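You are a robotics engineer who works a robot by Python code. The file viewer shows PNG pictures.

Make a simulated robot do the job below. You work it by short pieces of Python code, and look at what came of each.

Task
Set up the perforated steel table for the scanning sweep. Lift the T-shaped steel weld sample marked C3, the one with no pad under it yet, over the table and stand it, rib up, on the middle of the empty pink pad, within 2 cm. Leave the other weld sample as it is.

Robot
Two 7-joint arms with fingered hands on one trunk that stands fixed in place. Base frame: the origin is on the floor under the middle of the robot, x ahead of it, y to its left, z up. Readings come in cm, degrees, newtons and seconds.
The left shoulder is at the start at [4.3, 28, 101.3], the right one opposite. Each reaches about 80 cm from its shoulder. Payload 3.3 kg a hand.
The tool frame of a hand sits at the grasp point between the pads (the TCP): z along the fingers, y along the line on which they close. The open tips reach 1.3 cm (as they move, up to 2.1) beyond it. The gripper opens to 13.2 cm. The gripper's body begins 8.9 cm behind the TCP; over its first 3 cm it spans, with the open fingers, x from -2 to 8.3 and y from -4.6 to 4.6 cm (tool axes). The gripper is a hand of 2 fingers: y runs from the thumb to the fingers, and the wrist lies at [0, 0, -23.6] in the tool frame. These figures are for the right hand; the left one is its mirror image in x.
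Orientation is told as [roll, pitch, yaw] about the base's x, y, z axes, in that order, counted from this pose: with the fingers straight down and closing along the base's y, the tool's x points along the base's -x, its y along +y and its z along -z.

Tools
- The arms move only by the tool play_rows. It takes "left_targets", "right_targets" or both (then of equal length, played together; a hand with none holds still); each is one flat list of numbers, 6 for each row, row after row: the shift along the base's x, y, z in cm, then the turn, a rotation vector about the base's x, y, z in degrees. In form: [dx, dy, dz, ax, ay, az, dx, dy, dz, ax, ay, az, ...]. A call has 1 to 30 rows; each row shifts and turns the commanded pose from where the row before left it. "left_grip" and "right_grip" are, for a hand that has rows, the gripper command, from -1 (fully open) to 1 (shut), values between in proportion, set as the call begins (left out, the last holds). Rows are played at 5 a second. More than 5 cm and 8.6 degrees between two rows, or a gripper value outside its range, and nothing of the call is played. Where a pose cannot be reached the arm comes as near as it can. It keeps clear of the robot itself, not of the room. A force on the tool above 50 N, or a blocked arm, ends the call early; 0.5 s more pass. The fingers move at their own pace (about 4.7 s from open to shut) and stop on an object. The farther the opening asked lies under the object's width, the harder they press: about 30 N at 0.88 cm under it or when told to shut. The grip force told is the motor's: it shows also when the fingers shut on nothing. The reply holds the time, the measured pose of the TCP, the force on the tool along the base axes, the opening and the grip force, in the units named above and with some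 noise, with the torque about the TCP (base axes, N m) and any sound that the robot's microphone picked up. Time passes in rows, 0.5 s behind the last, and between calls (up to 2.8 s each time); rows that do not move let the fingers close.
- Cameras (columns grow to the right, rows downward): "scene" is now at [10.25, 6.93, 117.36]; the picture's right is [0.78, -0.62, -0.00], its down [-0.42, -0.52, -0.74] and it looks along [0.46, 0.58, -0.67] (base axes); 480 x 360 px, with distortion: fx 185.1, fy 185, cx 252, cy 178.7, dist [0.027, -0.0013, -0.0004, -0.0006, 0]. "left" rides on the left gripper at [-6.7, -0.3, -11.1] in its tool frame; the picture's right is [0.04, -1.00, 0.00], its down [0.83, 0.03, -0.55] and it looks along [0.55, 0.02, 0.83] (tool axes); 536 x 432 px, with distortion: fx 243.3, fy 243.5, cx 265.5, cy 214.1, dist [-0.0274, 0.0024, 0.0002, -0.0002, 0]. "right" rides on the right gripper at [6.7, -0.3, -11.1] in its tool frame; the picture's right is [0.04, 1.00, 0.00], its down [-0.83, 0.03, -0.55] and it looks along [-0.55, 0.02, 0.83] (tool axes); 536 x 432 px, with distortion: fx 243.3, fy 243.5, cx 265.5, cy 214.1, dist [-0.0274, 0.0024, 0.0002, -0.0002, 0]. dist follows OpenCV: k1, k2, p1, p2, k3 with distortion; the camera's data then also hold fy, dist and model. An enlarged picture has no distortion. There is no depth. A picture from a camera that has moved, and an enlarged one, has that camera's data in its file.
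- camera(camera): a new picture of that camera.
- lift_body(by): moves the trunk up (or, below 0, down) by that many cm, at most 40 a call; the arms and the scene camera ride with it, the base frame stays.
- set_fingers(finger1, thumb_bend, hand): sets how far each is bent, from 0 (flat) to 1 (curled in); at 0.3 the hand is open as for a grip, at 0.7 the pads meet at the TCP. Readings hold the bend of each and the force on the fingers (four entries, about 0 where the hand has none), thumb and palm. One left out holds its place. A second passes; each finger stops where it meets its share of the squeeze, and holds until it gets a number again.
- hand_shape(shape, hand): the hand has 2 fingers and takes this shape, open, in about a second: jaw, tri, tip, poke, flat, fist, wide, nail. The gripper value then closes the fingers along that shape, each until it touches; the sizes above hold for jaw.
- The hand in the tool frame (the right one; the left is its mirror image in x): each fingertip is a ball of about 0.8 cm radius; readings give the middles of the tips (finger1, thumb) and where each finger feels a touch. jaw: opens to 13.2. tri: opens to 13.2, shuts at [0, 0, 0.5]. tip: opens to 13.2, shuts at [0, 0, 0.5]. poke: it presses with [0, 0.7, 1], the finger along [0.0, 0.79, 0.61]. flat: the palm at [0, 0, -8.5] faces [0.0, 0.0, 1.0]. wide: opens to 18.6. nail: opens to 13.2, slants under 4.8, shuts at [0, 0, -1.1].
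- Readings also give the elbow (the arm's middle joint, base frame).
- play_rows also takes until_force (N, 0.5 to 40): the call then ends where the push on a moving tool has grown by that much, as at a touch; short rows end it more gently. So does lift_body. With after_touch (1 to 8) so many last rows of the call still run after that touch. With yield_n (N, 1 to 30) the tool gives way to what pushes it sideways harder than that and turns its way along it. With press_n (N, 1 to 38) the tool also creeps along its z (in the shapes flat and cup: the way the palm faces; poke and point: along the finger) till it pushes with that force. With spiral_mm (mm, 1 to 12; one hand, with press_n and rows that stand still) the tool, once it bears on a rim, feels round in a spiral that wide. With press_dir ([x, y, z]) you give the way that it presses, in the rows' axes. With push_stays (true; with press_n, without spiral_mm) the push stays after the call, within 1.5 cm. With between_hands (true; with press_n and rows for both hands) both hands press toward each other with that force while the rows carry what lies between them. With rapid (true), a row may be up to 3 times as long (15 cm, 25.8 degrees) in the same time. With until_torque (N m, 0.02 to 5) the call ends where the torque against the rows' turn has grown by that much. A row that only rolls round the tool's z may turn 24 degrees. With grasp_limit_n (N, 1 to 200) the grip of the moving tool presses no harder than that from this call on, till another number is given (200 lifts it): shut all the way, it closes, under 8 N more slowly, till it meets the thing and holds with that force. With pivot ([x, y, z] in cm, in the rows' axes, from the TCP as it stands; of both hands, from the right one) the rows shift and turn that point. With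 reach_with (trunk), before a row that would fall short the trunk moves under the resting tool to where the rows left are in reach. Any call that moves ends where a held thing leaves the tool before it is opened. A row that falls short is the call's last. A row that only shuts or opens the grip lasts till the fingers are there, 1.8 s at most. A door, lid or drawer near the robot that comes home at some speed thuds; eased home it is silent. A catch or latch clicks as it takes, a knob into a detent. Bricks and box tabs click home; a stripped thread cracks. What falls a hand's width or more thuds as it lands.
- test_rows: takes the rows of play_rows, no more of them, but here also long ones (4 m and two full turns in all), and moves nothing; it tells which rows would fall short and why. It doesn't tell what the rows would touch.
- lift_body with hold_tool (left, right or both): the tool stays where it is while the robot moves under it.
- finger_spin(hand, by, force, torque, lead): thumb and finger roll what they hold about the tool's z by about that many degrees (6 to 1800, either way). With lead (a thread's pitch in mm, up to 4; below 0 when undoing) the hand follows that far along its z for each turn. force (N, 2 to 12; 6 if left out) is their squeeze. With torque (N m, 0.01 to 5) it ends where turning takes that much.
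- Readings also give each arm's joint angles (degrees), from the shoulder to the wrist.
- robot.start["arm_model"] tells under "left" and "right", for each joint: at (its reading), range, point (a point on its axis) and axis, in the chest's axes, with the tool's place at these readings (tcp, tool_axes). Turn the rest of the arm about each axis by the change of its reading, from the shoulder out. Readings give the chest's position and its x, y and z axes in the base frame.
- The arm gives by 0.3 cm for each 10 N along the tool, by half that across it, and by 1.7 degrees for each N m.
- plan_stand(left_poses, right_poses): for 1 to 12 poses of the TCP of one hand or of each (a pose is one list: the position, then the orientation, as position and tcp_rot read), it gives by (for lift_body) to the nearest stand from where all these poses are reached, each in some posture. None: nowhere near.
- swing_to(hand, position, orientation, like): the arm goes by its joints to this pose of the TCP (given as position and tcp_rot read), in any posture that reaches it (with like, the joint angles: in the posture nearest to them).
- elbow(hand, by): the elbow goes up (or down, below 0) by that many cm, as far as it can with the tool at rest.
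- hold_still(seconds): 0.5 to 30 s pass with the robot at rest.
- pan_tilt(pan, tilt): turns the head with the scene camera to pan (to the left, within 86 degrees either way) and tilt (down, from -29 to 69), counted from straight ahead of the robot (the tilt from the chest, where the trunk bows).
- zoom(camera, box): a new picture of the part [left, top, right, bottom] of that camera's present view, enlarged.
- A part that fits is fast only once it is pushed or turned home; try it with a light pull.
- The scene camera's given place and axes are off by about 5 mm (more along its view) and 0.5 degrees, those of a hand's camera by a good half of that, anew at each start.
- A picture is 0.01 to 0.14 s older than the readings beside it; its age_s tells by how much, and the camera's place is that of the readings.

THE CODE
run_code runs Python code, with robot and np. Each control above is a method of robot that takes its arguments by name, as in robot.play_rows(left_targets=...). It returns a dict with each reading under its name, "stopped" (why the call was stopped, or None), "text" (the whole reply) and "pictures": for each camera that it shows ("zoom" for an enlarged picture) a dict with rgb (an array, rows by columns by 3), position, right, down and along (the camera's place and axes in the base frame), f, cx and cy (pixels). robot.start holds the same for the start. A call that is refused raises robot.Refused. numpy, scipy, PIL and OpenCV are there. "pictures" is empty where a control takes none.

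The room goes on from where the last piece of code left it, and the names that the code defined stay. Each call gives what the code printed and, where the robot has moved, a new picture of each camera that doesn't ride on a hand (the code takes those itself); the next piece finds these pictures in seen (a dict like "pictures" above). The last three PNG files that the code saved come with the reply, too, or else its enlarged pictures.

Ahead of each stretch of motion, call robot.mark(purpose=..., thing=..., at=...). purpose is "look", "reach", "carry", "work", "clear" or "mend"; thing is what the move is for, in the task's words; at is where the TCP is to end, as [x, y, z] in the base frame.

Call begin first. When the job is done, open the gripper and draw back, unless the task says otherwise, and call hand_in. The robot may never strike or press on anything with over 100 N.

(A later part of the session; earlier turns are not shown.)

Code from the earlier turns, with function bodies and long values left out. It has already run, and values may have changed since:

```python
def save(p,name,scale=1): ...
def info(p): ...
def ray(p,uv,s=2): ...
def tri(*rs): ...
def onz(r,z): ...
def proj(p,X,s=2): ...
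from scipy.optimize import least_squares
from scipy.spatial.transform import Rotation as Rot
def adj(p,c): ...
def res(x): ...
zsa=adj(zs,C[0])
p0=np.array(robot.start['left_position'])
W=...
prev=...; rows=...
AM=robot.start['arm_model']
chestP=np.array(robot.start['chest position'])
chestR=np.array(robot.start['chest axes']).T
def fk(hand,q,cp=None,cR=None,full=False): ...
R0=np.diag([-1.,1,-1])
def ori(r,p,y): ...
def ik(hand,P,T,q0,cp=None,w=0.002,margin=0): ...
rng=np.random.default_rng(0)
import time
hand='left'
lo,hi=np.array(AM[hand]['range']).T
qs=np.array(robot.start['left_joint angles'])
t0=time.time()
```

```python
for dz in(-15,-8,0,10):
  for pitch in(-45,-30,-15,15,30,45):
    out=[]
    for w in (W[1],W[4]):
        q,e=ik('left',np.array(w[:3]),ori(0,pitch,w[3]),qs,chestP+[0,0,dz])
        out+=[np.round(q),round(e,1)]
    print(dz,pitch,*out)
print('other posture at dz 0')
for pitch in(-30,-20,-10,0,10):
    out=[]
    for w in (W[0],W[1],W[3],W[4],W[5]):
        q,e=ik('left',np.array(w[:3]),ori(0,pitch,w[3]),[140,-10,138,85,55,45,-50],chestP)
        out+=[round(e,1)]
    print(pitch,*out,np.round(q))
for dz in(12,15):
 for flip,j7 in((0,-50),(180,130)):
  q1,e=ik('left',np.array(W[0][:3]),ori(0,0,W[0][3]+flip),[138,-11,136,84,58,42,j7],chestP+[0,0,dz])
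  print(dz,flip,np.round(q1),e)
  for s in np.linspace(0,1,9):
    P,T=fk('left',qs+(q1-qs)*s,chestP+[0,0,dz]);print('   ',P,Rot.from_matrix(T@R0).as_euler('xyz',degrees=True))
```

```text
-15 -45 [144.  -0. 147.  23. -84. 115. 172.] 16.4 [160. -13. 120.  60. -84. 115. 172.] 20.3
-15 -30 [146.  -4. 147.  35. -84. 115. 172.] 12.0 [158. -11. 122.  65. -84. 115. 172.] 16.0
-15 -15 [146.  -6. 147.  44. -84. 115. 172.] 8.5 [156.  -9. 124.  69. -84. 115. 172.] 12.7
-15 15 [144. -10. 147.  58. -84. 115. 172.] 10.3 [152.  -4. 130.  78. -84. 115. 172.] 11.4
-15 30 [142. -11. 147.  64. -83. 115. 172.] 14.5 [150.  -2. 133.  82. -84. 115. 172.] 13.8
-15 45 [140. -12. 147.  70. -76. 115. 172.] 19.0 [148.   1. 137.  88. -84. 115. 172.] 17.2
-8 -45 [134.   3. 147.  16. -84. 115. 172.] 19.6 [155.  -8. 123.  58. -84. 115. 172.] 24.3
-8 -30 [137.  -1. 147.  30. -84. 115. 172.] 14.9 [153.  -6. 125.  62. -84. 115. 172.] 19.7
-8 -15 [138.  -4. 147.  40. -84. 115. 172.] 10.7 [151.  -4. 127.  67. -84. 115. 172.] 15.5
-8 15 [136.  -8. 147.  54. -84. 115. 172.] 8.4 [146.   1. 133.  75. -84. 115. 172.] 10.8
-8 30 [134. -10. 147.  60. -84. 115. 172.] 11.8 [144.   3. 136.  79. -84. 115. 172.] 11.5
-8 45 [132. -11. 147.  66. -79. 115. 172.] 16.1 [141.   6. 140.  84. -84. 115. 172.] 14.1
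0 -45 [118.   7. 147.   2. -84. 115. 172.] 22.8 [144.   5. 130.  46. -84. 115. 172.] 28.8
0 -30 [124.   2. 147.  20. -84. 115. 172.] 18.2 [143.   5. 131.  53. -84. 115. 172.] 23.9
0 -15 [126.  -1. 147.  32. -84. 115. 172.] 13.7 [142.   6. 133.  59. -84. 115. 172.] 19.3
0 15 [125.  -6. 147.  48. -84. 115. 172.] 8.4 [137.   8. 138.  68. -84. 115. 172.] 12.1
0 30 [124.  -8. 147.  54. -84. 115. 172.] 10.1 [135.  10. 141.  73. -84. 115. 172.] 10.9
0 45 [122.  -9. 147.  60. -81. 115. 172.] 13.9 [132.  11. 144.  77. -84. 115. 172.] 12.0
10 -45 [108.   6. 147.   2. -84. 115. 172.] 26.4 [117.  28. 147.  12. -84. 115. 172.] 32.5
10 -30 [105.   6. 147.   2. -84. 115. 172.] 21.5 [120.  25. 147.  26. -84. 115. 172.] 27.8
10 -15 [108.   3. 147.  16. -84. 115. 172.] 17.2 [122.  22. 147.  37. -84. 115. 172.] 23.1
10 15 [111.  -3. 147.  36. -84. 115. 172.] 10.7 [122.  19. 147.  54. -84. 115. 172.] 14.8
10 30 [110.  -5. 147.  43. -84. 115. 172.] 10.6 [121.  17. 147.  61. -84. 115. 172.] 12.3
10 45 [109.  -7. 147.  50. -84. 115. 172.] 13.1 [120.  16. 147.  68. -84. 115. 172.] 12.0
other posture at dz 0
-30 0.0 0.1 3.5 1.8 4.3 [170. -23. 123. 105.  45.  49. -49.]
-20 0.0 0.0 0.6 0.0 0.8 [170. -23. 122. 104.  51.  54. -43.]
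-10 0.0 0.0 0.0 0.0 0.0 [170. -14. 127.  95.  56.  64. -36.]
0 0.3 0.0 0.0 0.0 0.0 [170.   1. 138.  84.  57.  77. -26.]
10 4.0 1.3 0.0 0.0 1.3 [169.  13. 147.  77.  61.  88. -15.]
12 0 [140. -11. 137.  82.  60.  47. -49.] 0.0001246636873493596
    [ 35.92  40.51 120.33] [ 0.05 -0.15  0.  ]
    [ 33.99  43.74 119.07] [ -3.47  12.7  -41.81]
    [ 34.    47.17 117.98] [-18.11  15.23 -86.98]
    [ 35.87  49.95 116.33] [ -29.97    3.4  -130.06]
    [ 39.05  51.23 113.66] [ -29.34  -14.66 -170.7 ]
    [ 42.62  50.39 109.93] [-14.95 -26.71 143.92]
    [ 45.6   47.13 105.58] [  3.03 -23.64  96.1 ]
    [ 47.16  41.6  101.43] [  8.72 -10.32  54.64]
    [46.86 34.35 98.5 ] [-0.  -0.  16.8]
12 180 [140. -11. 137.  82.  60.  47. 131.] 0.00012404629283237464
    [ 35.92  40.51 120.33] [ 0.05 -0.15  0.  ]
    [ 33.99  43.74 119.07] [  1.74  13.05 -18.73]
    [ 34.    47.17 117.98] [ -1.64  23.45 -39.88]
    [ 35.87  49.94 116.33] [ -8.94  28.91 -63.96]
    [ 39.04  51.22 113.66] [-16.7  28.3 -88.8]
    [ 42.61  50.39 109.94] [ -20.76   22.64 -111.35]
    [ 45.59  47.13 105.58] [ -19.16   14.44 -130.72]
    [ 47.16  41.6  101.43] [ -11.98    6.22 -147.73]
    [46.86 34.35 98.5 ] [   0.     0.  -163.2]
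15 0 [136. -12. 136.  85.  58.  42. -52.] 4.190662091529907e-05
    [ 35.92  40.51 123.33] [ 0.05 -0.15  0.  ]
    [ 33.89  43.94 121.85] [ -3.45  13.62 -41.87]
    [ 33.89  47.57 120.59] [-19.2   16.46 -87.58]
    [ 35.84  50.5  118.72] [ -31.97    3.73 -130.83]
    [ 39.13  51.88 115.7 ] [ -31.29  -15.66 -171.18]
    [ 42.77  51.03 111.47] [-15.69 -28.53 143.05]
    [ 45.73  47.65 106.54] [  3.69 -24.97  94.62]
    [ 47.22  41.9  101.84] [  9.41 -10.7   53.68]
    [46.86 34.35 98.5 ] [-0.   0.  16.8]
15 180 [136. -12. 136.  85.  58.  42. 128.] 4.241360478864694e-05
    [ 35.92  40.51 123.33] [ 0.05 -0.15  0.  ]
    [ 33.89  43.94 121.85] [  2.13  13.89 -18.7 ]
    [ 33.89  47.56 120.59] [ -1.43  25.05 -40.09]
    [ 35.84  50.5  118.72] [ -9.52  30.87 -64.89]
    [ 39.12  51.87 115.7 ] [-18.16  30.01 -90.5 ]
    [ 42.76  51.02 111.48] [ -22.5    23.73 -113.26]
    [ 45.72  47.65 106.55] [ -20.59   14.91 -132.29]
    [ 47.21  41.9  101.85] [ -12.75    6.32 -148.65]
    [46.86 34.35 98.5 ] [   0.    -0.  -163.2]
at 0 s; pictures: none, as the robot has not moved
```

```python
pre=[46.86,34.35,99.5]
robot.mark(purpose='reach',thing='T-shaped steel weld sample C3',at=pre)
r=robot.lift_body(by=10)
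print(r['stopped'],r['left_position'],r['right_position'],r['chest position'],r['chest axes'],r['left_joint angles'])
chestP=np.array(r['chest position']);chestR=np.array(r['chest axes']).T
q1,e=ik('left',np.array(pre),ori(0,0,-163.2),[141,-10,136,81,60,49,132],chestP,margin=4)
print(q1,e)
if e<.2 and not r['stopped']:
    r=robot.swing_to(hand='left',position=pre,orientation=[0,0,-163.2],like=[float(v) for v in q1])
    print(r['text'])
    l1=robot.camera(camera='left')['pictures']['left']; save(l1,'l1.png',2); print(info(l1))
```

```text
None [36.22, 40.61, 117.86] [27.97, 5.56, 120.1] [1.5, 0.17, 111.36] [[0.9984, -0.0001, -0.0572], [0.0, 1.0, -0.0016], [0.0572, 0.0016, 0.9984]] [151.1, -7.5, 142.1, 63.1, -80.5, 114.8, 159.7]
[138.6   -6.46 140.98  74.45  60.42  54.64 135.27] 0.0004105539393685031
clock: 5.7
left_position: [46.82, 34.35, 99.44]
left_tcp_rot: [0.0, 0.0, -163.2]
left_contact_force: [-0.2, 0.0, -0.4]
left_wrist_torque: [-0.03, 0.0, 0.01]
left_opening: 13.19
left_grasp_force: 0.0
left_shape: jaw
left_bend: [0.3, 0.3]
left_finger forces: [0.0, 0.0, 0.0, 0.1, 0.0, 0.1]
left_fingertips: [[-0.07, 7.42, 0.5], [0.03, -7.55, 0.51]]
left_joint angles: [137.9, -8.0, 137.4, 74.6, 65.0, 52.4, 137.5]
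left_elbow: [25.37, 26.11, 130.52]
right_position: [27.85, 5.6, 120.16]
right_tcp_rot: [0.0, 0.1, 0.0]
right_contact_force: [-0.1, -0.6, -0.2]
right_wrist_torque: [0.0, 0.03, 0.02]
right_opening: 13.15
right_grasp_force: 0.0
right_shape: jaw
right_bend: [0.3, 0.3]
right_finger forces: [0.1, 0.1, 0.0, 0.0, 0.0, 0.0]
right_fingertips: [[0.06, 7.36, 0.51], [0.05, -7.37, 0.49]]
right_joint angles: [163.8, -19.8, -128.9, 51.6, 16.8, 101.6, 160.2]
right_elbow: [13.67, -16.0, 136.13]
trunk travel left (down, up): [-39.6, 36.5]
chest position: [1.58, 0.09, 111.49]
chest axes: [[0.9984, -0.0001, -0.0569], [0.0, 1.0, -0.0014], [0.0569, 0.0014, 0.9984]]
head pan, tilt: [51.4, 41.7]
{'position': [40.33, 32.62, 110.62], 'right': [-0.249, 0.9685, -0.0001], 'down': [0.8063, 0.2073, 0.5539], 'along': [0.5365, 0.1378, -0.8326], 'f': 243.3, 'cx': 265.5, 'cy': 214.1, 'fy': 243.5, 'dist': [-0.0274, 0.0024, 0.0002, -0.0002, 0.0], 'model': 'radial', 'age_s': 0.016}
at 6 s; pictures: scene, l1.png
```

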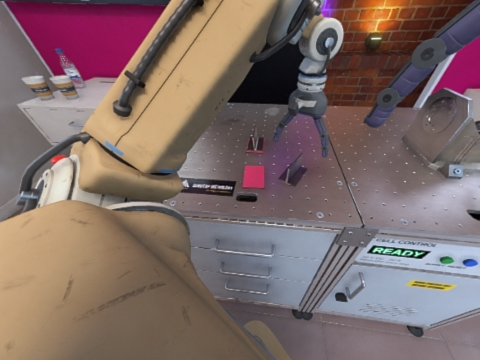

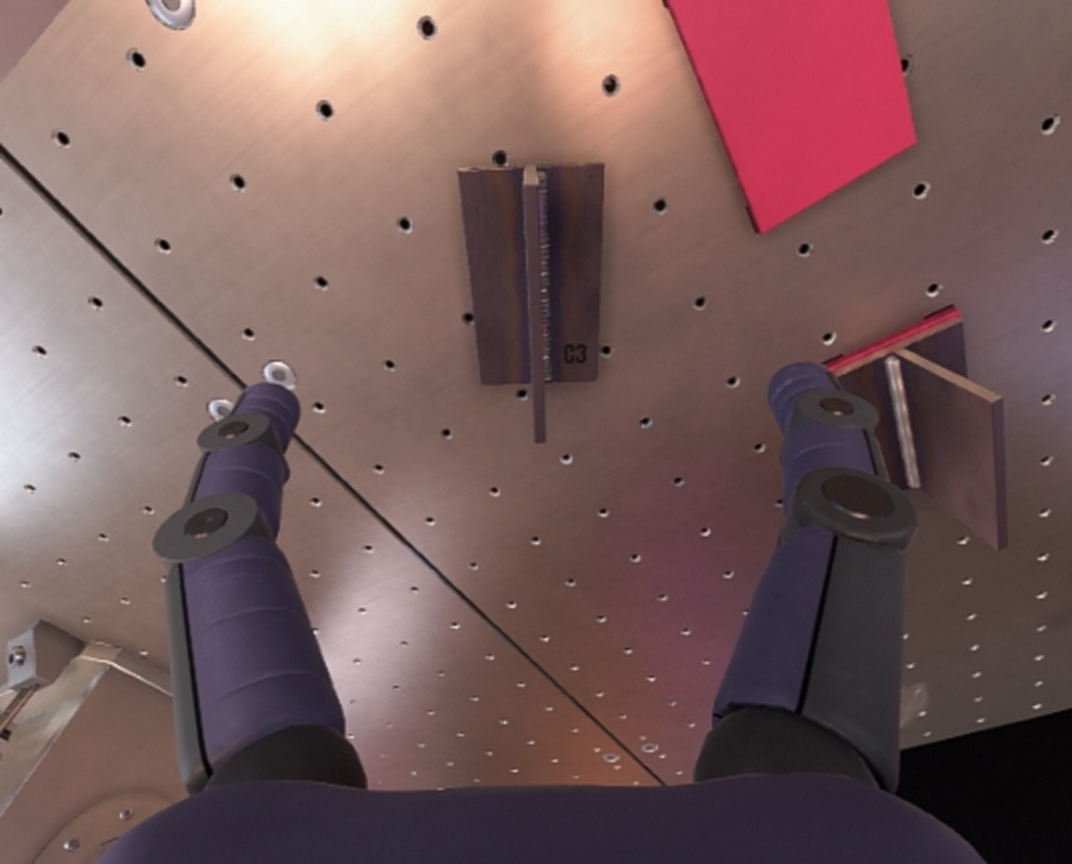

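```python
z1=robot.zoom(camera='left',box=[190,65,350,235])['pictures']['zoom']; save(z1,'z1.png',2)
for n,uv,zz in [('rib near',(531,180),93.73),('rib far',(540,442),93.73),('bNL',(604,166),88.37),('bNR',(458,171),88.37),('bFR',(481,385),88.37),('bFL',(598,381),88.37),('pFR',(761,234),88.48),('pFL',(917,141),88.48)]:
    print(n,onz(ray(l1,uv),zz))
print(tri(ray(l1,(540,442)),ray(zsa,(619,124))),tri(ray(l1,(531,180)),ray(zsa,(396,336))))
hs=[onz(ray(l1,uv),87.88) for uv in[(611,85),(660,205),(700,302),(733,381),(759,448)]]
print(np.array(hs),[round(np.linalg.norm(a-b),2) for a,b in zip(hs,hs[1:])])
rows=[0,0,-7.9,0,0,0, 0,0,5,0,0,0, -10.57,7.21,0,0,0,31.8, 0,0,-4.6,0,0,0, 0,0,11,0,0,0]
print(robot.test_rows(left_targets=rows)['text'])
```

```text
rib near [42.17 33.08 93.73]
rib far [51.78 35.93 93.73]
bNL [41.51 35.97 88.37]
bNR [43.17 30.25 88.37]
bFR [52.69 33.09 88.37]
bFL [50.95 38.89 88.37]
pFR [42.26 43.43 88.48]
pFL [37.38 47.78 88.48]
(array([51.9 , 35.98, 93.54]), [0.02, 0.02]) (array([42.21, 33.04, 93.7 ]), [0.05, 0.05])
[[38.81 35.39 87.88]
 [42.35 38.88 87.88]
 [45.89 42.41 87.88]
 [49.39 45.96 87.88]
 [53.   49.5  87.88]] [np.float64(4.97), np.float64(5.0), np.float64(4.99), np.float64(5.05)]
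every row is in reach
left fingertips at the last pose, as now bent (base frame): [[41.8, 36.7, 102.5], [30.7, 46.5, 102.5]]
at 6 s; pictures: scene, z1.png
```

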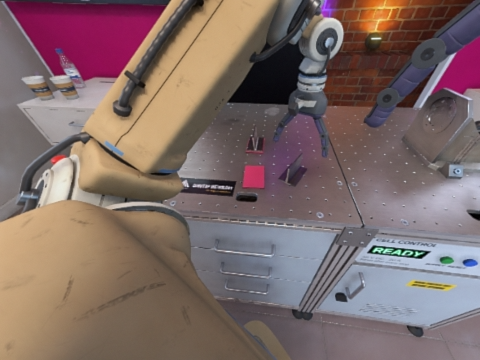

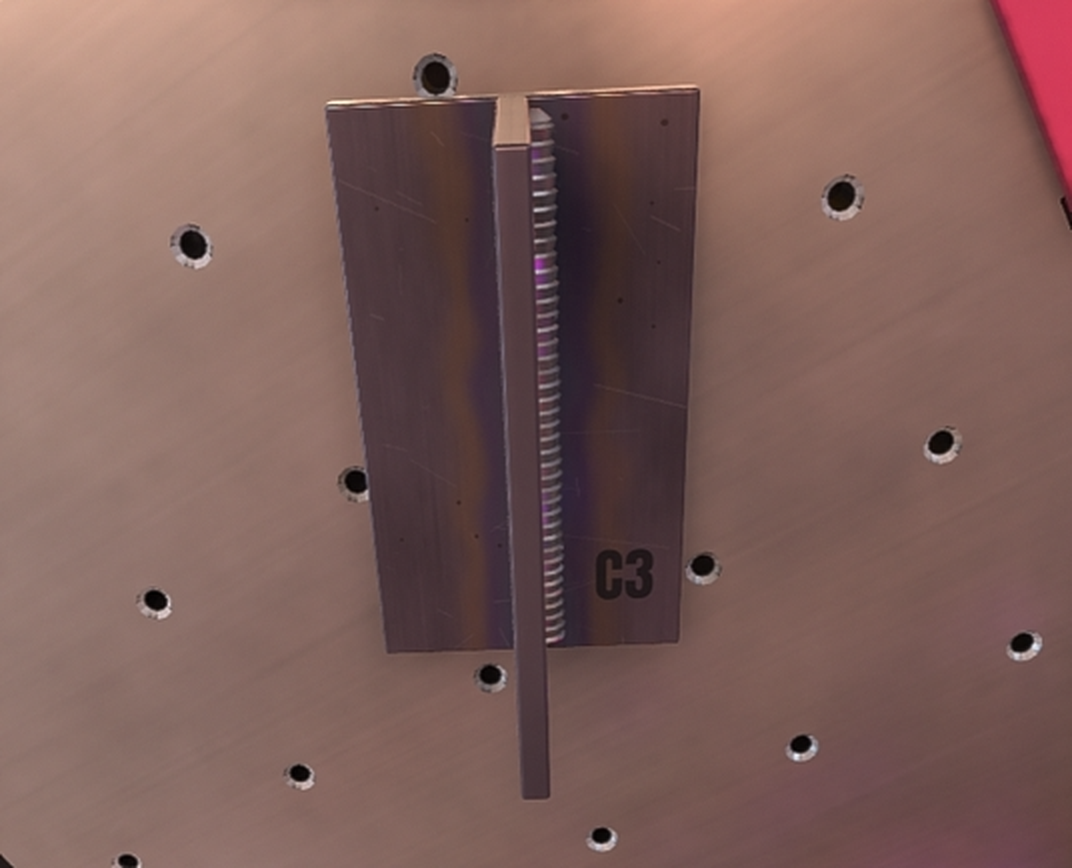

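```python
def ease(n):
    s=np.linspace(0,1,n+1);return s*s*(3-2*s)
def line(d,n):
    return [float(v) for ds in np.diff(ease(n)) for v in np.array(d,float)*ds]
g=np.array([47.0,34.48,91.6])
robot.mark(purpose='reach',thing='T-shaped steel weld sample C3',at=g.tolist())
r=robot.play_rows(left_targets=line(np.r_[g-pre,0,0,0],13),left_grip=0.6)
print(r['stopped'],r['left_position'],r['left_opening'],r['left_contact_force'],r['left_finger forces'])
if not r['stopped']:
    r=robot.play_rows(left_targets=[0]*6,left_grip=1)
print(r['text'])
l2=robot.camera(camera='left')['pictures']['left']; save(l2,'l2.png',2)
```

```text
None [46.93, 34.44, 91.56] 2.69 [0.3, -1.3, 0.6] [0.0, 0.0, 0.0, 0.0, 0.1, 0.0]
clock: 10.1
left_position: [46.91, 34.48, 91.52]
left_tcp_rot: [0.0, 0.0, -163.2]
left_contact_force: [-0.3, 1.0, 0.9]
left_mean force: [-0.14, 0.16, 0.24]
left_wrist_torque: [0.01, -0.04, -0.01]
left_opening: 0.04
left_grasp_force: 30.0
left_shape: jaw
left_bend: [0.71, 0.7]
left_finger forces: [21.1, 0.0, 0.0, 0.0, 21.9, 0.1]
left_fingertips: [[0.04, 0.74, 0.43], [0.02, -0.79, 0.36]]
left_touch: [[-0.06, 0.17, 0.5], [-0.04, -0.32, 0.43]]
left_joint angles: [128.9, -12.0, 134.2, 81.2, 59.8, 39.5, 130.7]
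left_elbow: [27.61, 24.14, 126.84]
right_position: [27.86, 5.63, 120.16]
right_tcp_rot: [0.0, 0.1, 0.0]
right_contact_force: [0.4, -0.2, -0.5]
right_mean force: [0.23, 0.21, -0.1]
right_wrist_torque: [0.01, 0.01, -0.03]
right_opening: 13.15
right_grasp_force: 0.1
right_shape: jaw
right_bend: [0.3, 0.3]
right_finger forces: [0.0, 0.1, 0.1, 0.0, 0.0, 0.0]
right_fingertips: [[0.06, 7.36, 0.51], [0.05, -7.37, 0.49]]
right_joint angles: [163.8, -19.8, -128.8, 51.6, 16.7, 101.6, 160.2]
right_elbow: [13.67, -16.0, 136.13]
left joints allow a turn about the tool's z of: [310.0, -50.0]
trunk travel left (down, up): [-39.6, 36.5]
chest position: [1.6, 0.12, 111.49]
chest axes: [[0.9984, -0.0001, -0.0571], [0.0, 1.0, -0.0016], [0.0571, 0.0016, 0.9984]]
head pan, tilt: [51.4, 41.7]
at 10 s; pictures: scene, l2.png
```

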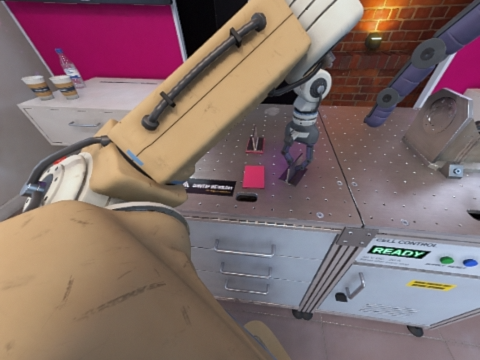

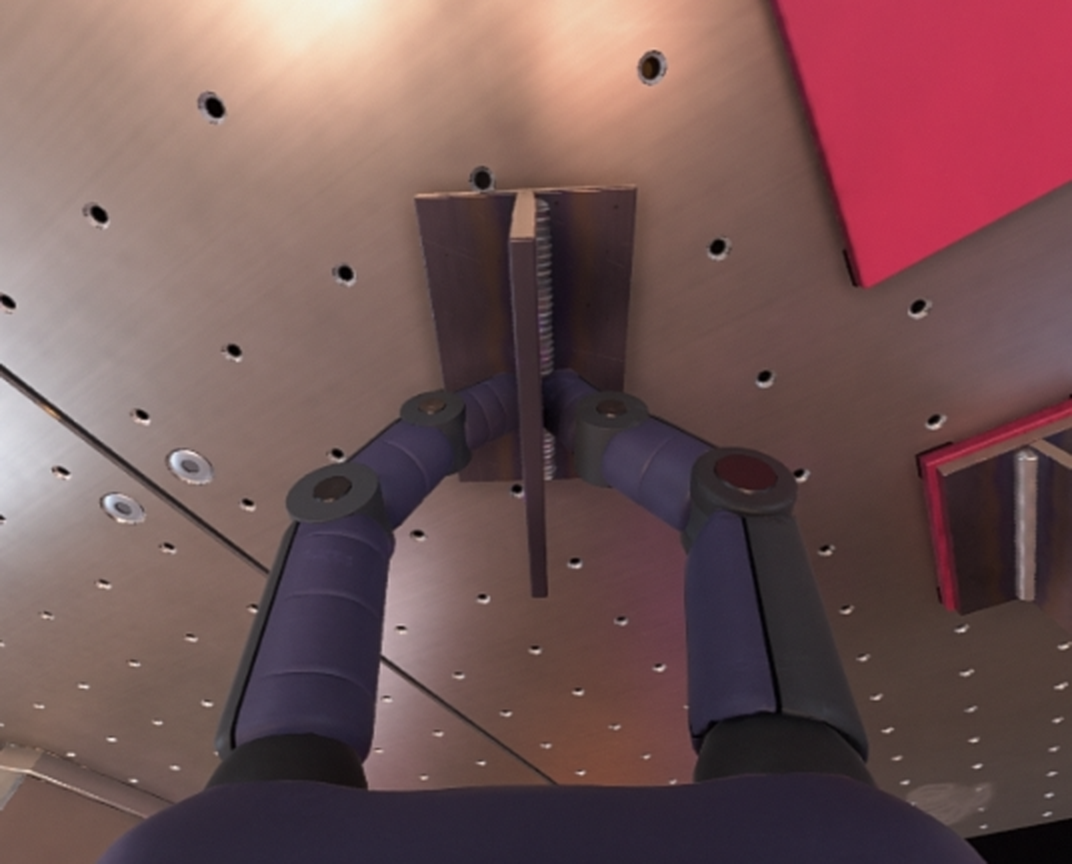

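```python
tgt=np.array([36.32,41.62,92.2])
robot.mark(purpose='carry',thing='T-shaped steel weld sample C3',at=tgt.tolist())
n=22;t=np.linspace(0,1,n+1)
def ss(t,a,b):
    s=np.clip((t-a)/(b-a),0,1);return s*s*(3-2*s)
h=ss(t,.2,.88)
zz=g[2]+8*ss(t,0,.42)-(g[2]+8-(tgt[2]+2.0))*ss(t,.58,1)
P=np.c_[g[0]+(tgt[0]-g[0])*h,g[1]+(tgt[1]-g[1])*h,zz,0*t,0*t,31.8*h]
r=robot.play_rows(left_targets=[float(v) for v in np.diff(P,axis=0).ravel()])
print(r['text'])
l3=robot.camera(camera='left')['pictures']['left']; save(l3,'l3.png',2)
z3=robot.zoom(camera='scene',box=[220,135,295,200])['pictures']['zoom']; save(z3,'z3.png',2)
r3=robot.zoom(camera='right',box=[390,100,536,250])['pictures']['zoom']; save(r3,'r3.png',2)
```

```text
clock: 15.0
left_position: [36.22, 41.59, 94.23]
left_tcp_rot: [0.0, 0.0, -131.4]
left_contact_force: [-0.1, -0.2, -4.2]
left_wrist_torque: [0.03, 0.02, -0.01]
left_opening: 0.02
left_grasp_force: 29.7
left_shape: jaw
left_bend: [0.71, 0.7]
left_finger forces: [27.7, 0.0, 0.1, 0.1, 27.7, 0.0]
left_fingertips: [[0.04, 0.74, 0.43], [0.02, -0.79, 0.36]]
left_touch: [[-0.01, 0.22, 0.46], [0.02, -0.32, 0.32]]
left_joint angles: [138.8, -12.9, 121.8, 109.3, 56.3, 35.3, 134.1]
left_elbow: [24.57, 23.9, 130.94]
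right_position: [27.86, 5.61, 120.16]
right_tcp_rot: [0.0, 0.1, 0.0]
right_contact_force: [-0.2, 0.6, 0.5]
right_wrist_torque: [0.03, 0.02, -0.04]
right_opening: 13.15
right_grasp_force: 0.1
right_shape: jaw
right_bend: [0.3, 0.3]
right_finger forces: [0.0, 0.0, 0.0, 0.1, 0.0, 0.0]
right_fingertips: [[0.06, 7.36, 0.51], [0.05, -7.37, 0.49]]
right_joint angles: [163.8, -19.8, -128.9, 51.8, 16.8, 101.5, 160.1]
right_elbow: [13.46, -16.18, 135.87]
left joints allow a turn about the tool's z of: [310.0, -40.0]
trunk travel left (down, up): [-39.6, 36.5]
chest position: [1.58, 0.14, 111.49]
chest axes: [[0.9984, -0.0001, -0.0569], [0.0, 1.0, -0.0018], [0.0569, 0.0018, 0.9984]]
head pan, tilt: [51.4, 41.7]
at 15 s; pictures: scene, l3.png, z3.png, r3.png
```

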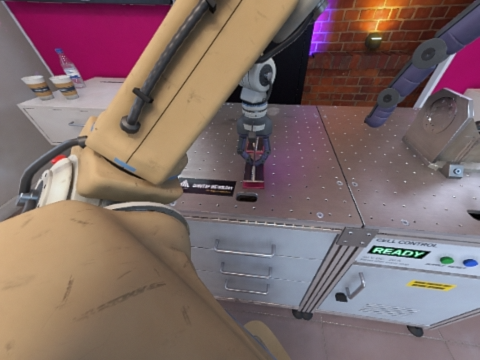

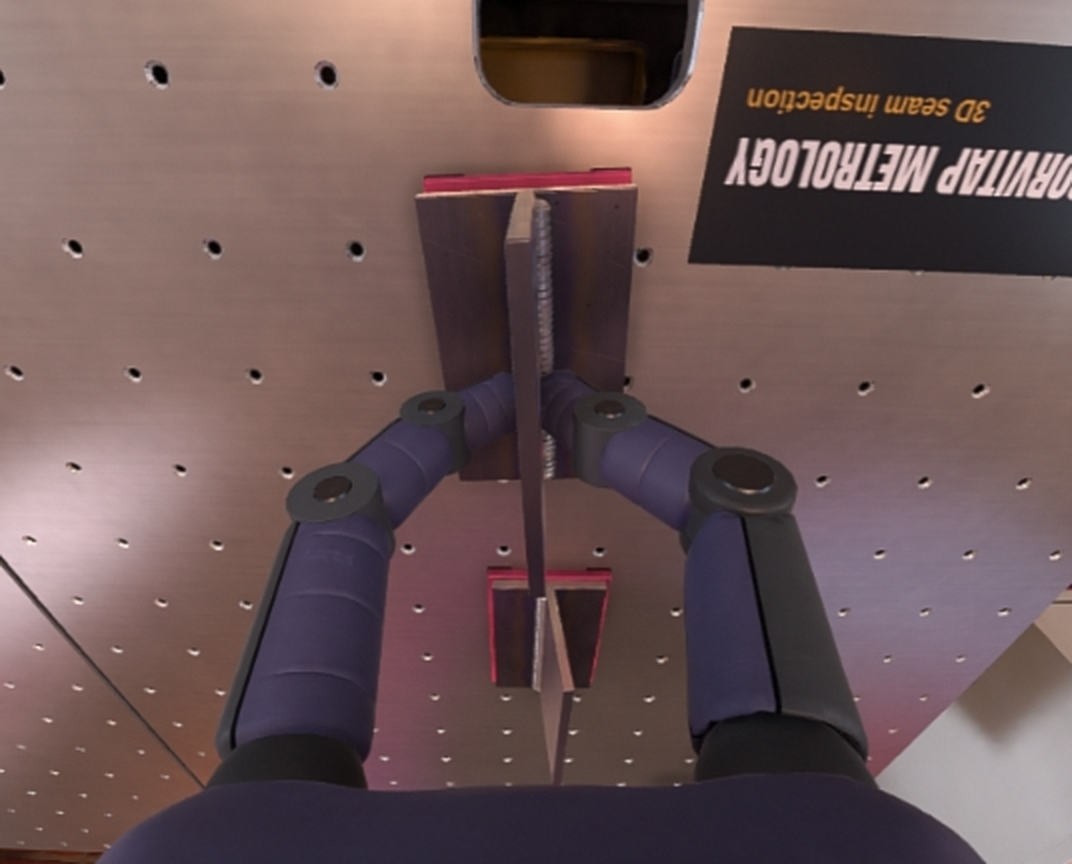

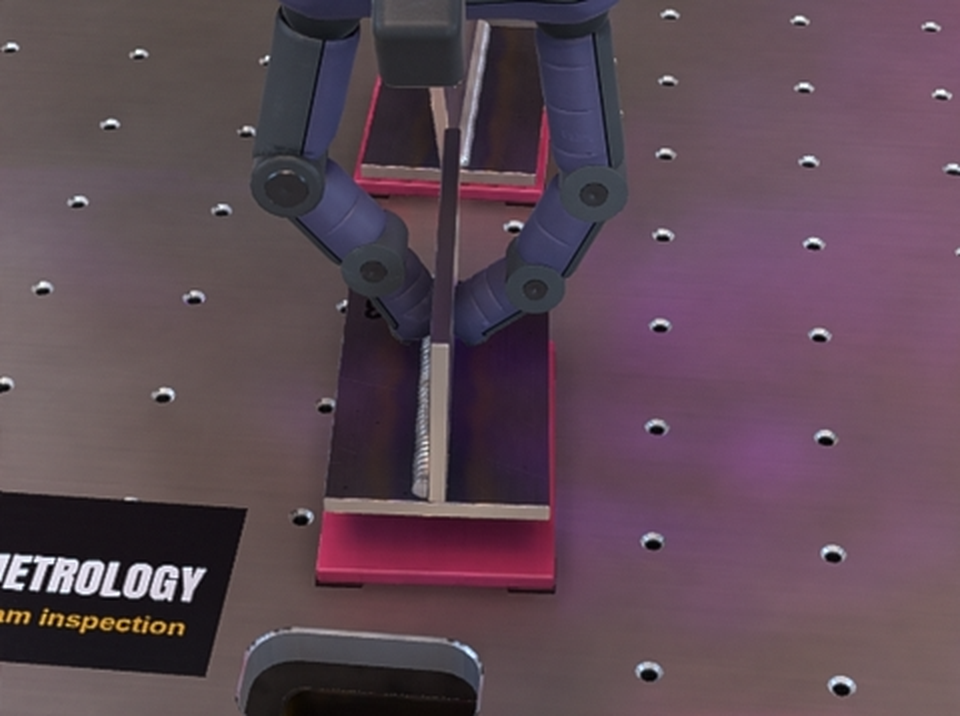

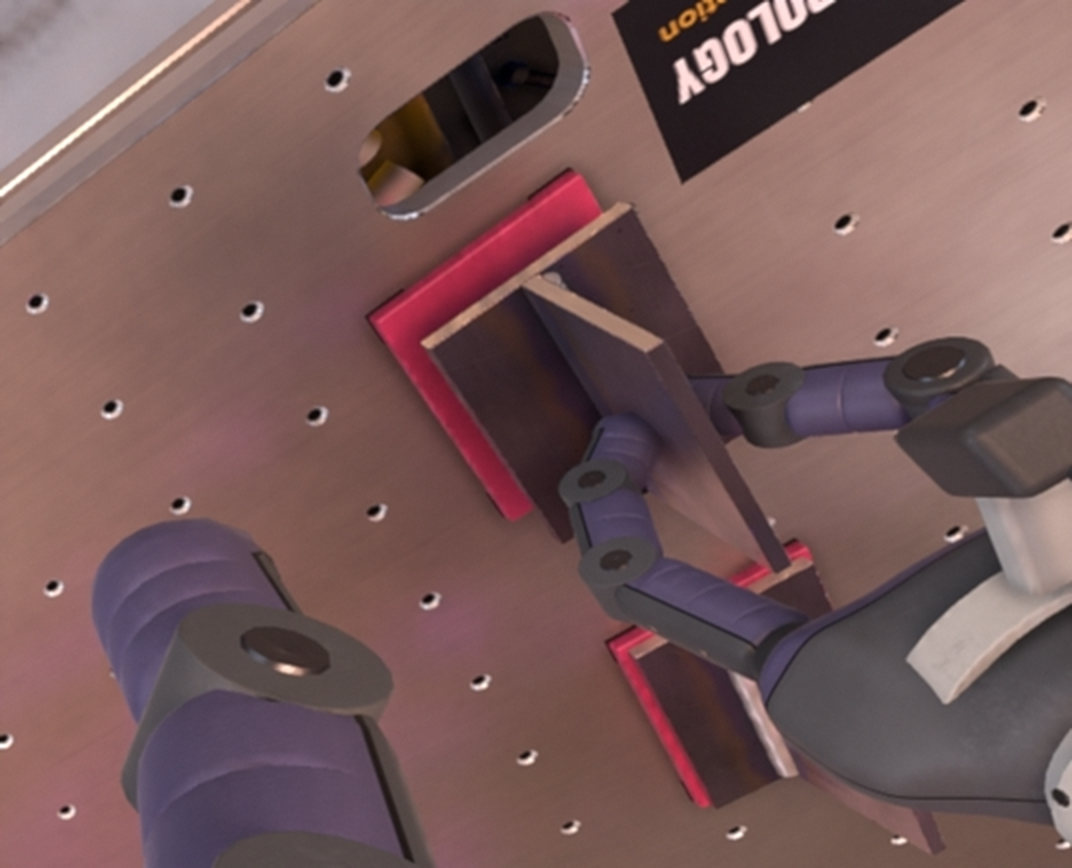

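```python
print('pad near edge',(onz(ray(l3,(423,181)),88.48)+onz(ray(l3,(632,172)),88.48))/2,'sample near edge',(onz(ray(l3,(416,198)),91.05)+onz(ray(l3,(637,188)),91.05))/2)
rows=[]
for dz in [.4,.45,.4,.3]+[.15]*8: rows+=[0,0,-dz,0,0,0]
r=robot.play_rows(left_targets=rows,until_force=3.5)
print(r['text'])
l4=robot.camera(camera='left')['pictures']['left']; save(l4,'l4.png',2)
z4=robot.zoom(camera='scene',box=[220,135,295,200])['pictures']['zoom']; save(z4,'z4.png',2)
r4=robot.zoom(camera='right',box=[390,100,536,250])['pictures']['zoom']; save(r4,'r4.png',2)
```

```text
pad near edge [32.83 37.88 88.48] sample near edge [32.92 37.96 91.05]
clock: 17.5
left_position: [36.34, 41.63, 92.13]
left_tcp_rot: [0.1, -0.1, -131.4]
left_contact_force: [-0.4, 0.0, -3.6]
left_wrist_torque: [-0.03, -0.03, -0.02]
left_opening: 0.03
left_grasp_force: 29.8
left_shape: jaw
left_bend: [0.71, 0.7]
left_finger forces: [28.3, 0.0, 0.0, 0.0, 28.3, 0.1]
left_fingertips: [[0.04, 0.74, 0.43], [0.02, -0.79, 0.36]]
left_touch: [[0.01, 0.2, 0.49], [-0.06, -0.31, 0.41]]
left_joint angles: [136.1, -12.5, 122.4, 110.1, 55.4, 32.0, 133.2]
left_elbow: [25.17, 23.88, 130.22]
right_position: [27.87, 5.62, 120.15]
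right_tcp_rot: [0.0, 0.1, 0.0]
right_contact_force: [-0.3, -0.4, 0.4]
right_wrist_torque: [-0.01, -0.01, 0.01]
right_opening: 13.15
right_grasp_force: 0.0
right_shape: jaw
right_bend: [0.3, 0.3]
right_finger forces: [0.0, 0.1, 0.1, 0.0, 0.0, 0.0]
right_fingertips: [[0.06, 7.36, 0.51], [0.05, -7.37, 0.49]]
right_joint angles: [163.8, -19.8, -128.9, 51.7, 16.8, 101.6, 160.1]
right_elbow: [13.38, -16.24, 136.04]
left joints allow a turn about the tool's z of: [310.0, -40.0]
trunk travel left (down, up): [-39.7, 36.4]
chest position: [1.58, 0.14, 111.49]
chest axes: [[0.9984, -0.0001, -0.0569], [0.0, 1.0, -0.0018], [0.0569, 0.0018, 0.9984]]
head pan, tilt: [51.4, 41.7]
stopped in row 10 (left hand): the force on the tool changed by as much as was asked; the commanded pose now lies on the row's line, as far along as the tool got
at 17 s; pictures: scene, l4.png, z4.png, r4.png
```

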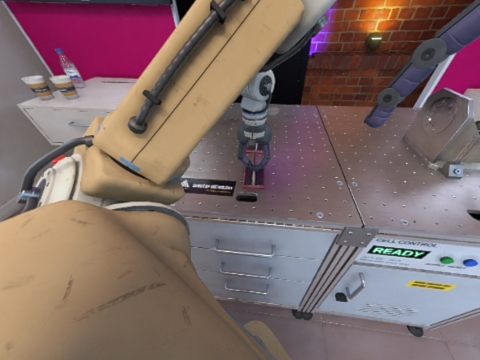

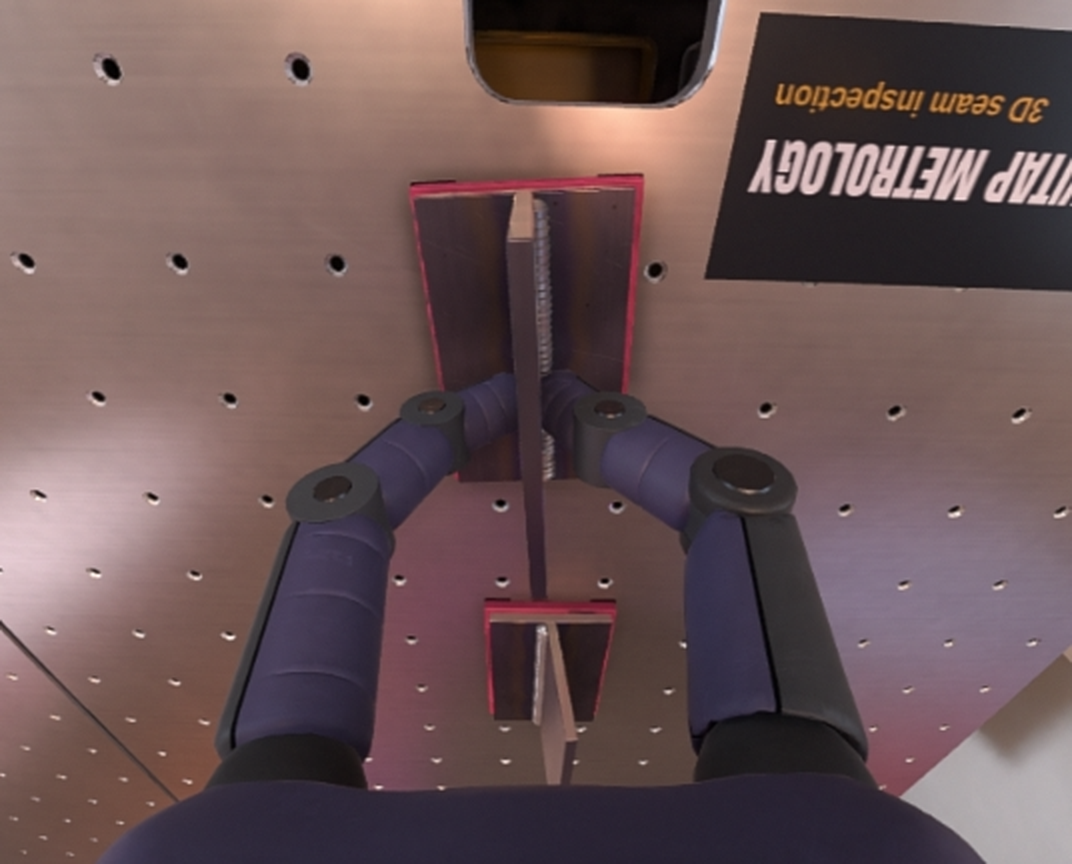

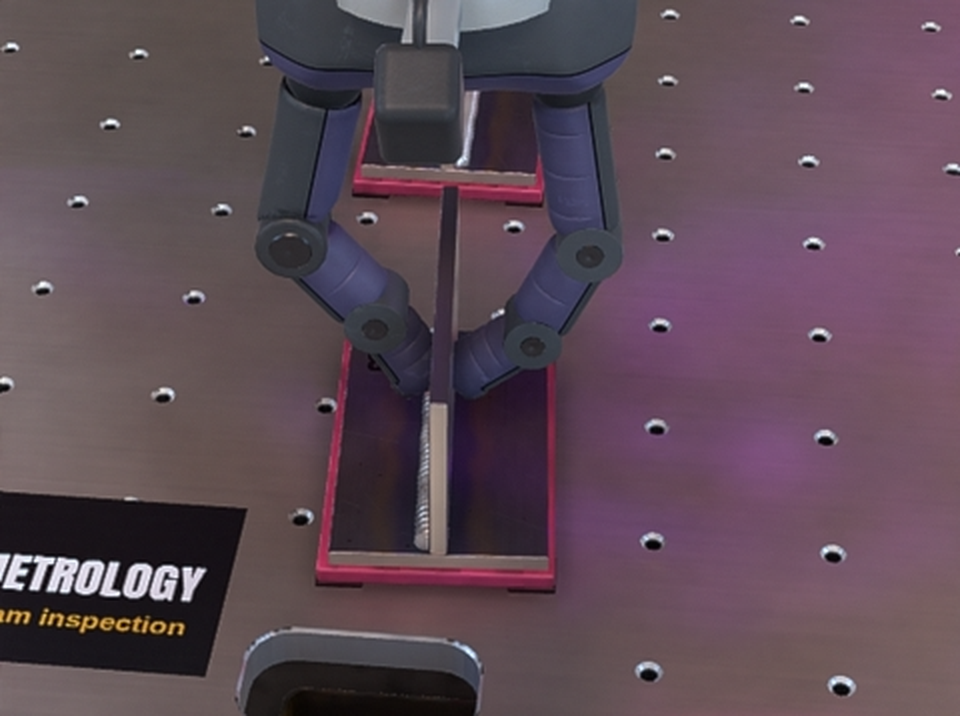

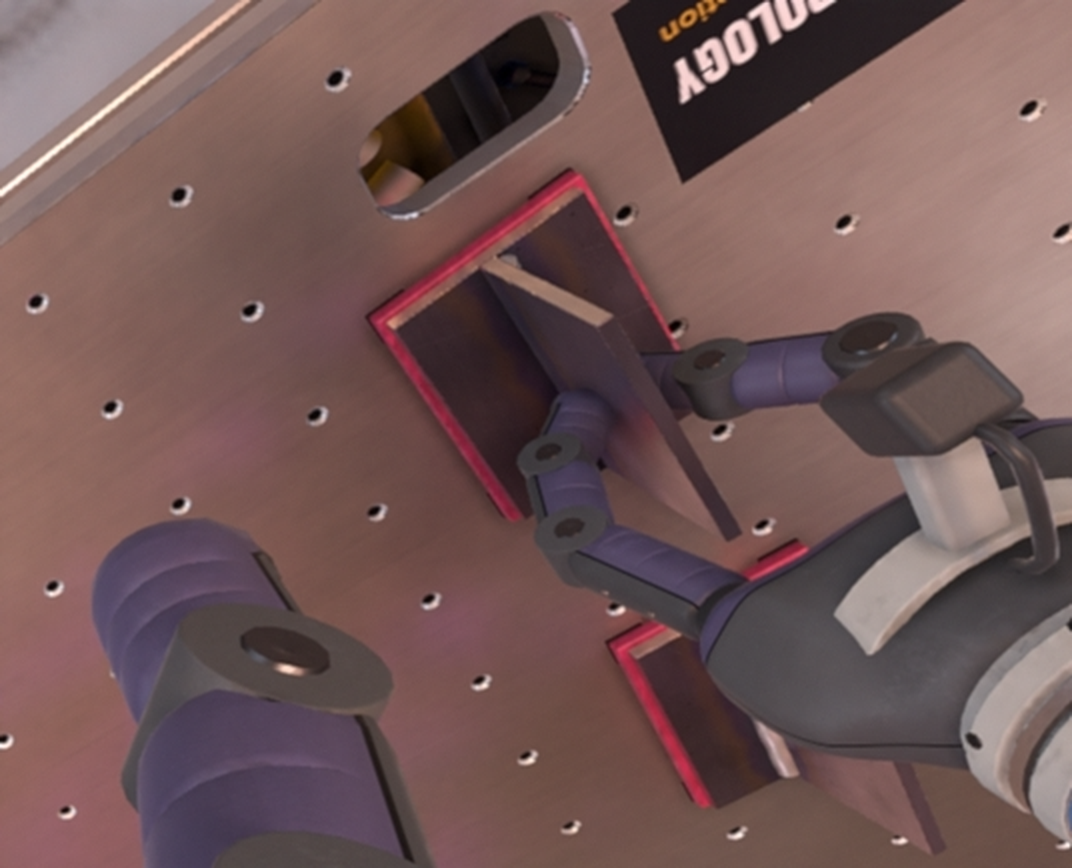

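```python
rows=[0]*30+line([0,0,13,0,0,0],17)
tt=robot.test_rows(left_targets=rows)['text'];print(tt)
if 'every row is in reach' in tt:
    robot.mark(purpose='clear',thing='T-shaped steel weld sample C3',at=[36.3,41.6,105.1])
    r=robot.play_rows(left_targets=rows,left_grip=-1)
    print(r['text'])
    l5=robot.camera(camera='left')['pictures']['left']; save(l5,'l5.png',2)
    z5=robot.zoom(camera='scene',box=[210,120,305,200])['pictures']['zoom']; save(z5,'z5.png',2)
    r5=robot.zoom(camera='right',box=[390,100,536,250])['pictures']['zoom']; save(r5,'r5.png',2)
```

```text
every row is in reach
left fingertips at the last pose, as now bent (base frame): [[36.8, 41.1, 104.7], [35.7, 42.1, 104.8]]
clock: 23.7
left_position: [36.38, 41.62, 105.17]
left_tcp_rot: [0.0, -0.1, -131.4]
left_contact_force: [-0.9, -0.3, -0.6]
left_wrist_torque: [0.02, -0.01, -0.03]
left_opening: 13.18
left_grasp_force: 0.1
left_shape: jaw
left_bend: [0.3, 0.3]
left_finger forces: [0.1, 0.1, 0.1, 0.1, 0.0, 0.0]
left_fingertips: [[0.04, 7.37, 0.47], [0.06, -7.54, 0.56]]
left_joint angles: [152.1, -9.8, 121.8, 96.7, 64.3, 55.1, 145.6]
left_elbow: [19.45, 25.79, 135.71]
right_position: [27.85, 5.61, 120.16]
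right_tcp_rot: [0.0, 0.1, 0.0]
right_contact_force: [0.0, 0.3, -0.1]
right_wrist_torque: [0.02, -0.03, 0.0]
right_opening: 13.15
right_grasp_force: 0.0
right_shape: jaw
right_bend: [0.3, 0.3]
right_finger forces: [0.1, 0.0, 0.1, 0.1, 0.1, 0.0]
right_fingertips: [[0.06, 7.36, 0.51], [0.05, -7.37, 0.49]]
right_joint angles: [163.7, -19.8, -128.9, 51.6, 16.8, 101.6, 160.1]
right_elbow: [13.38, -16.24, 136.04]
left joints allow a turn about the tool's z of: [320.0, -40.0]
trunk travel left (down, up): [-39.7, 36.4]
chest position: [1.53, 0.12, 111.49]
chest axes: [[0.9984, -0.0001, -0.0565], [0.0, 1.0, -0.0016], [0.0565, 0.0016, 0.9984]]
head pan, tilt: [51.4, 41.7]
at 24 s; pictures: scene, l5.png, z5.png, r5.png
```

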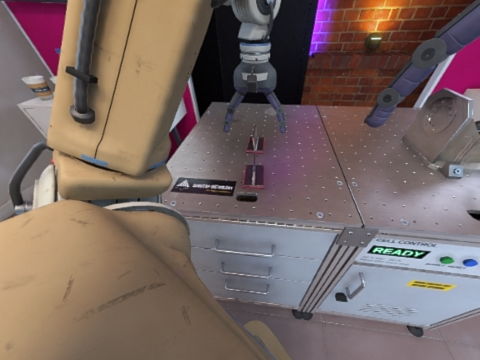

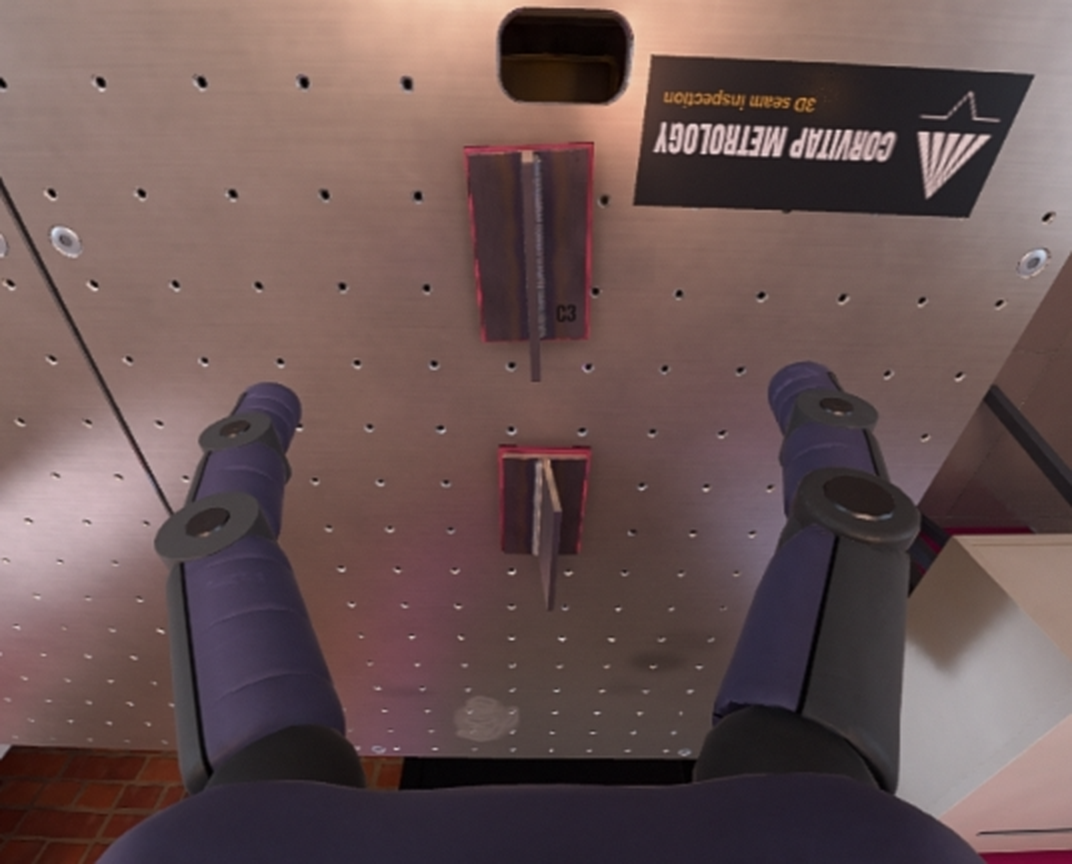

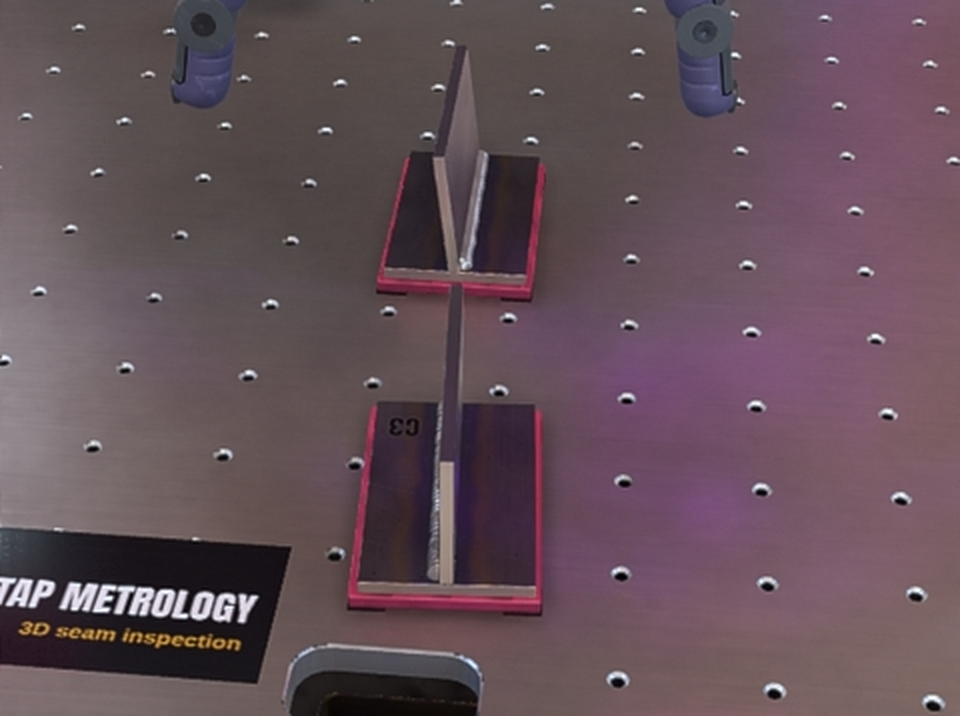

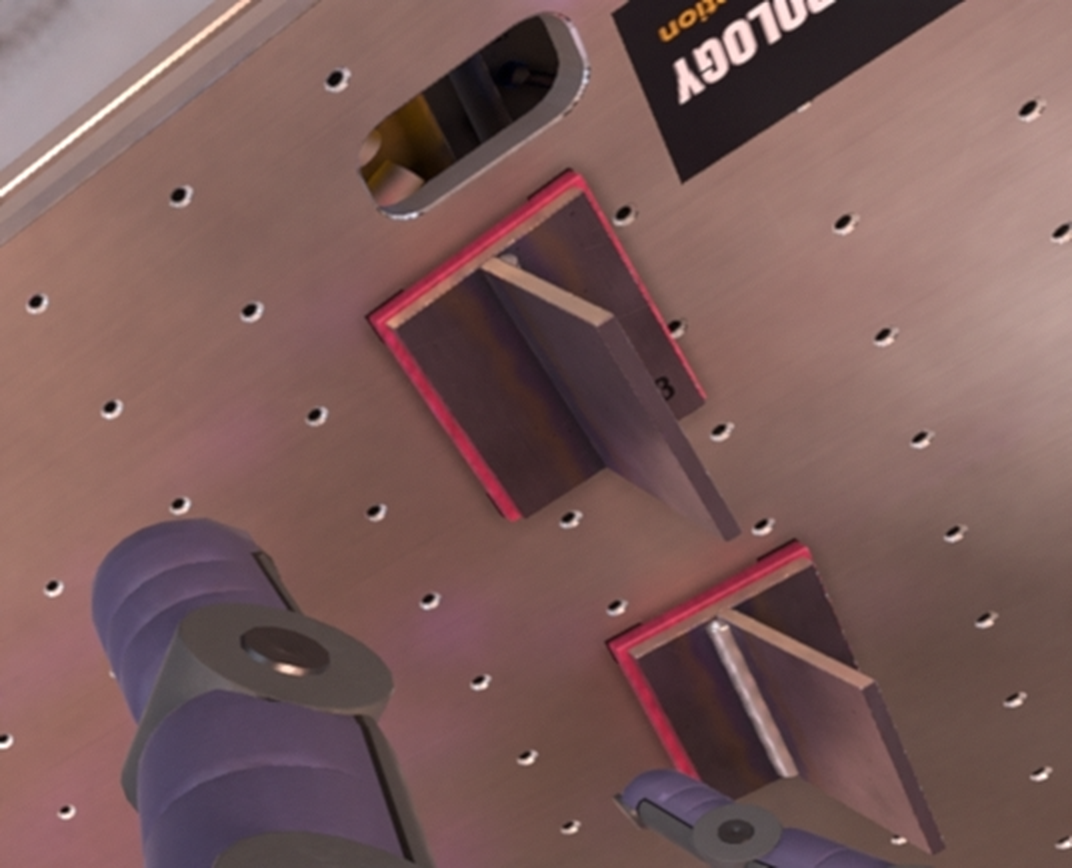

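Request:
hand_in()

```text
Handed in.
```

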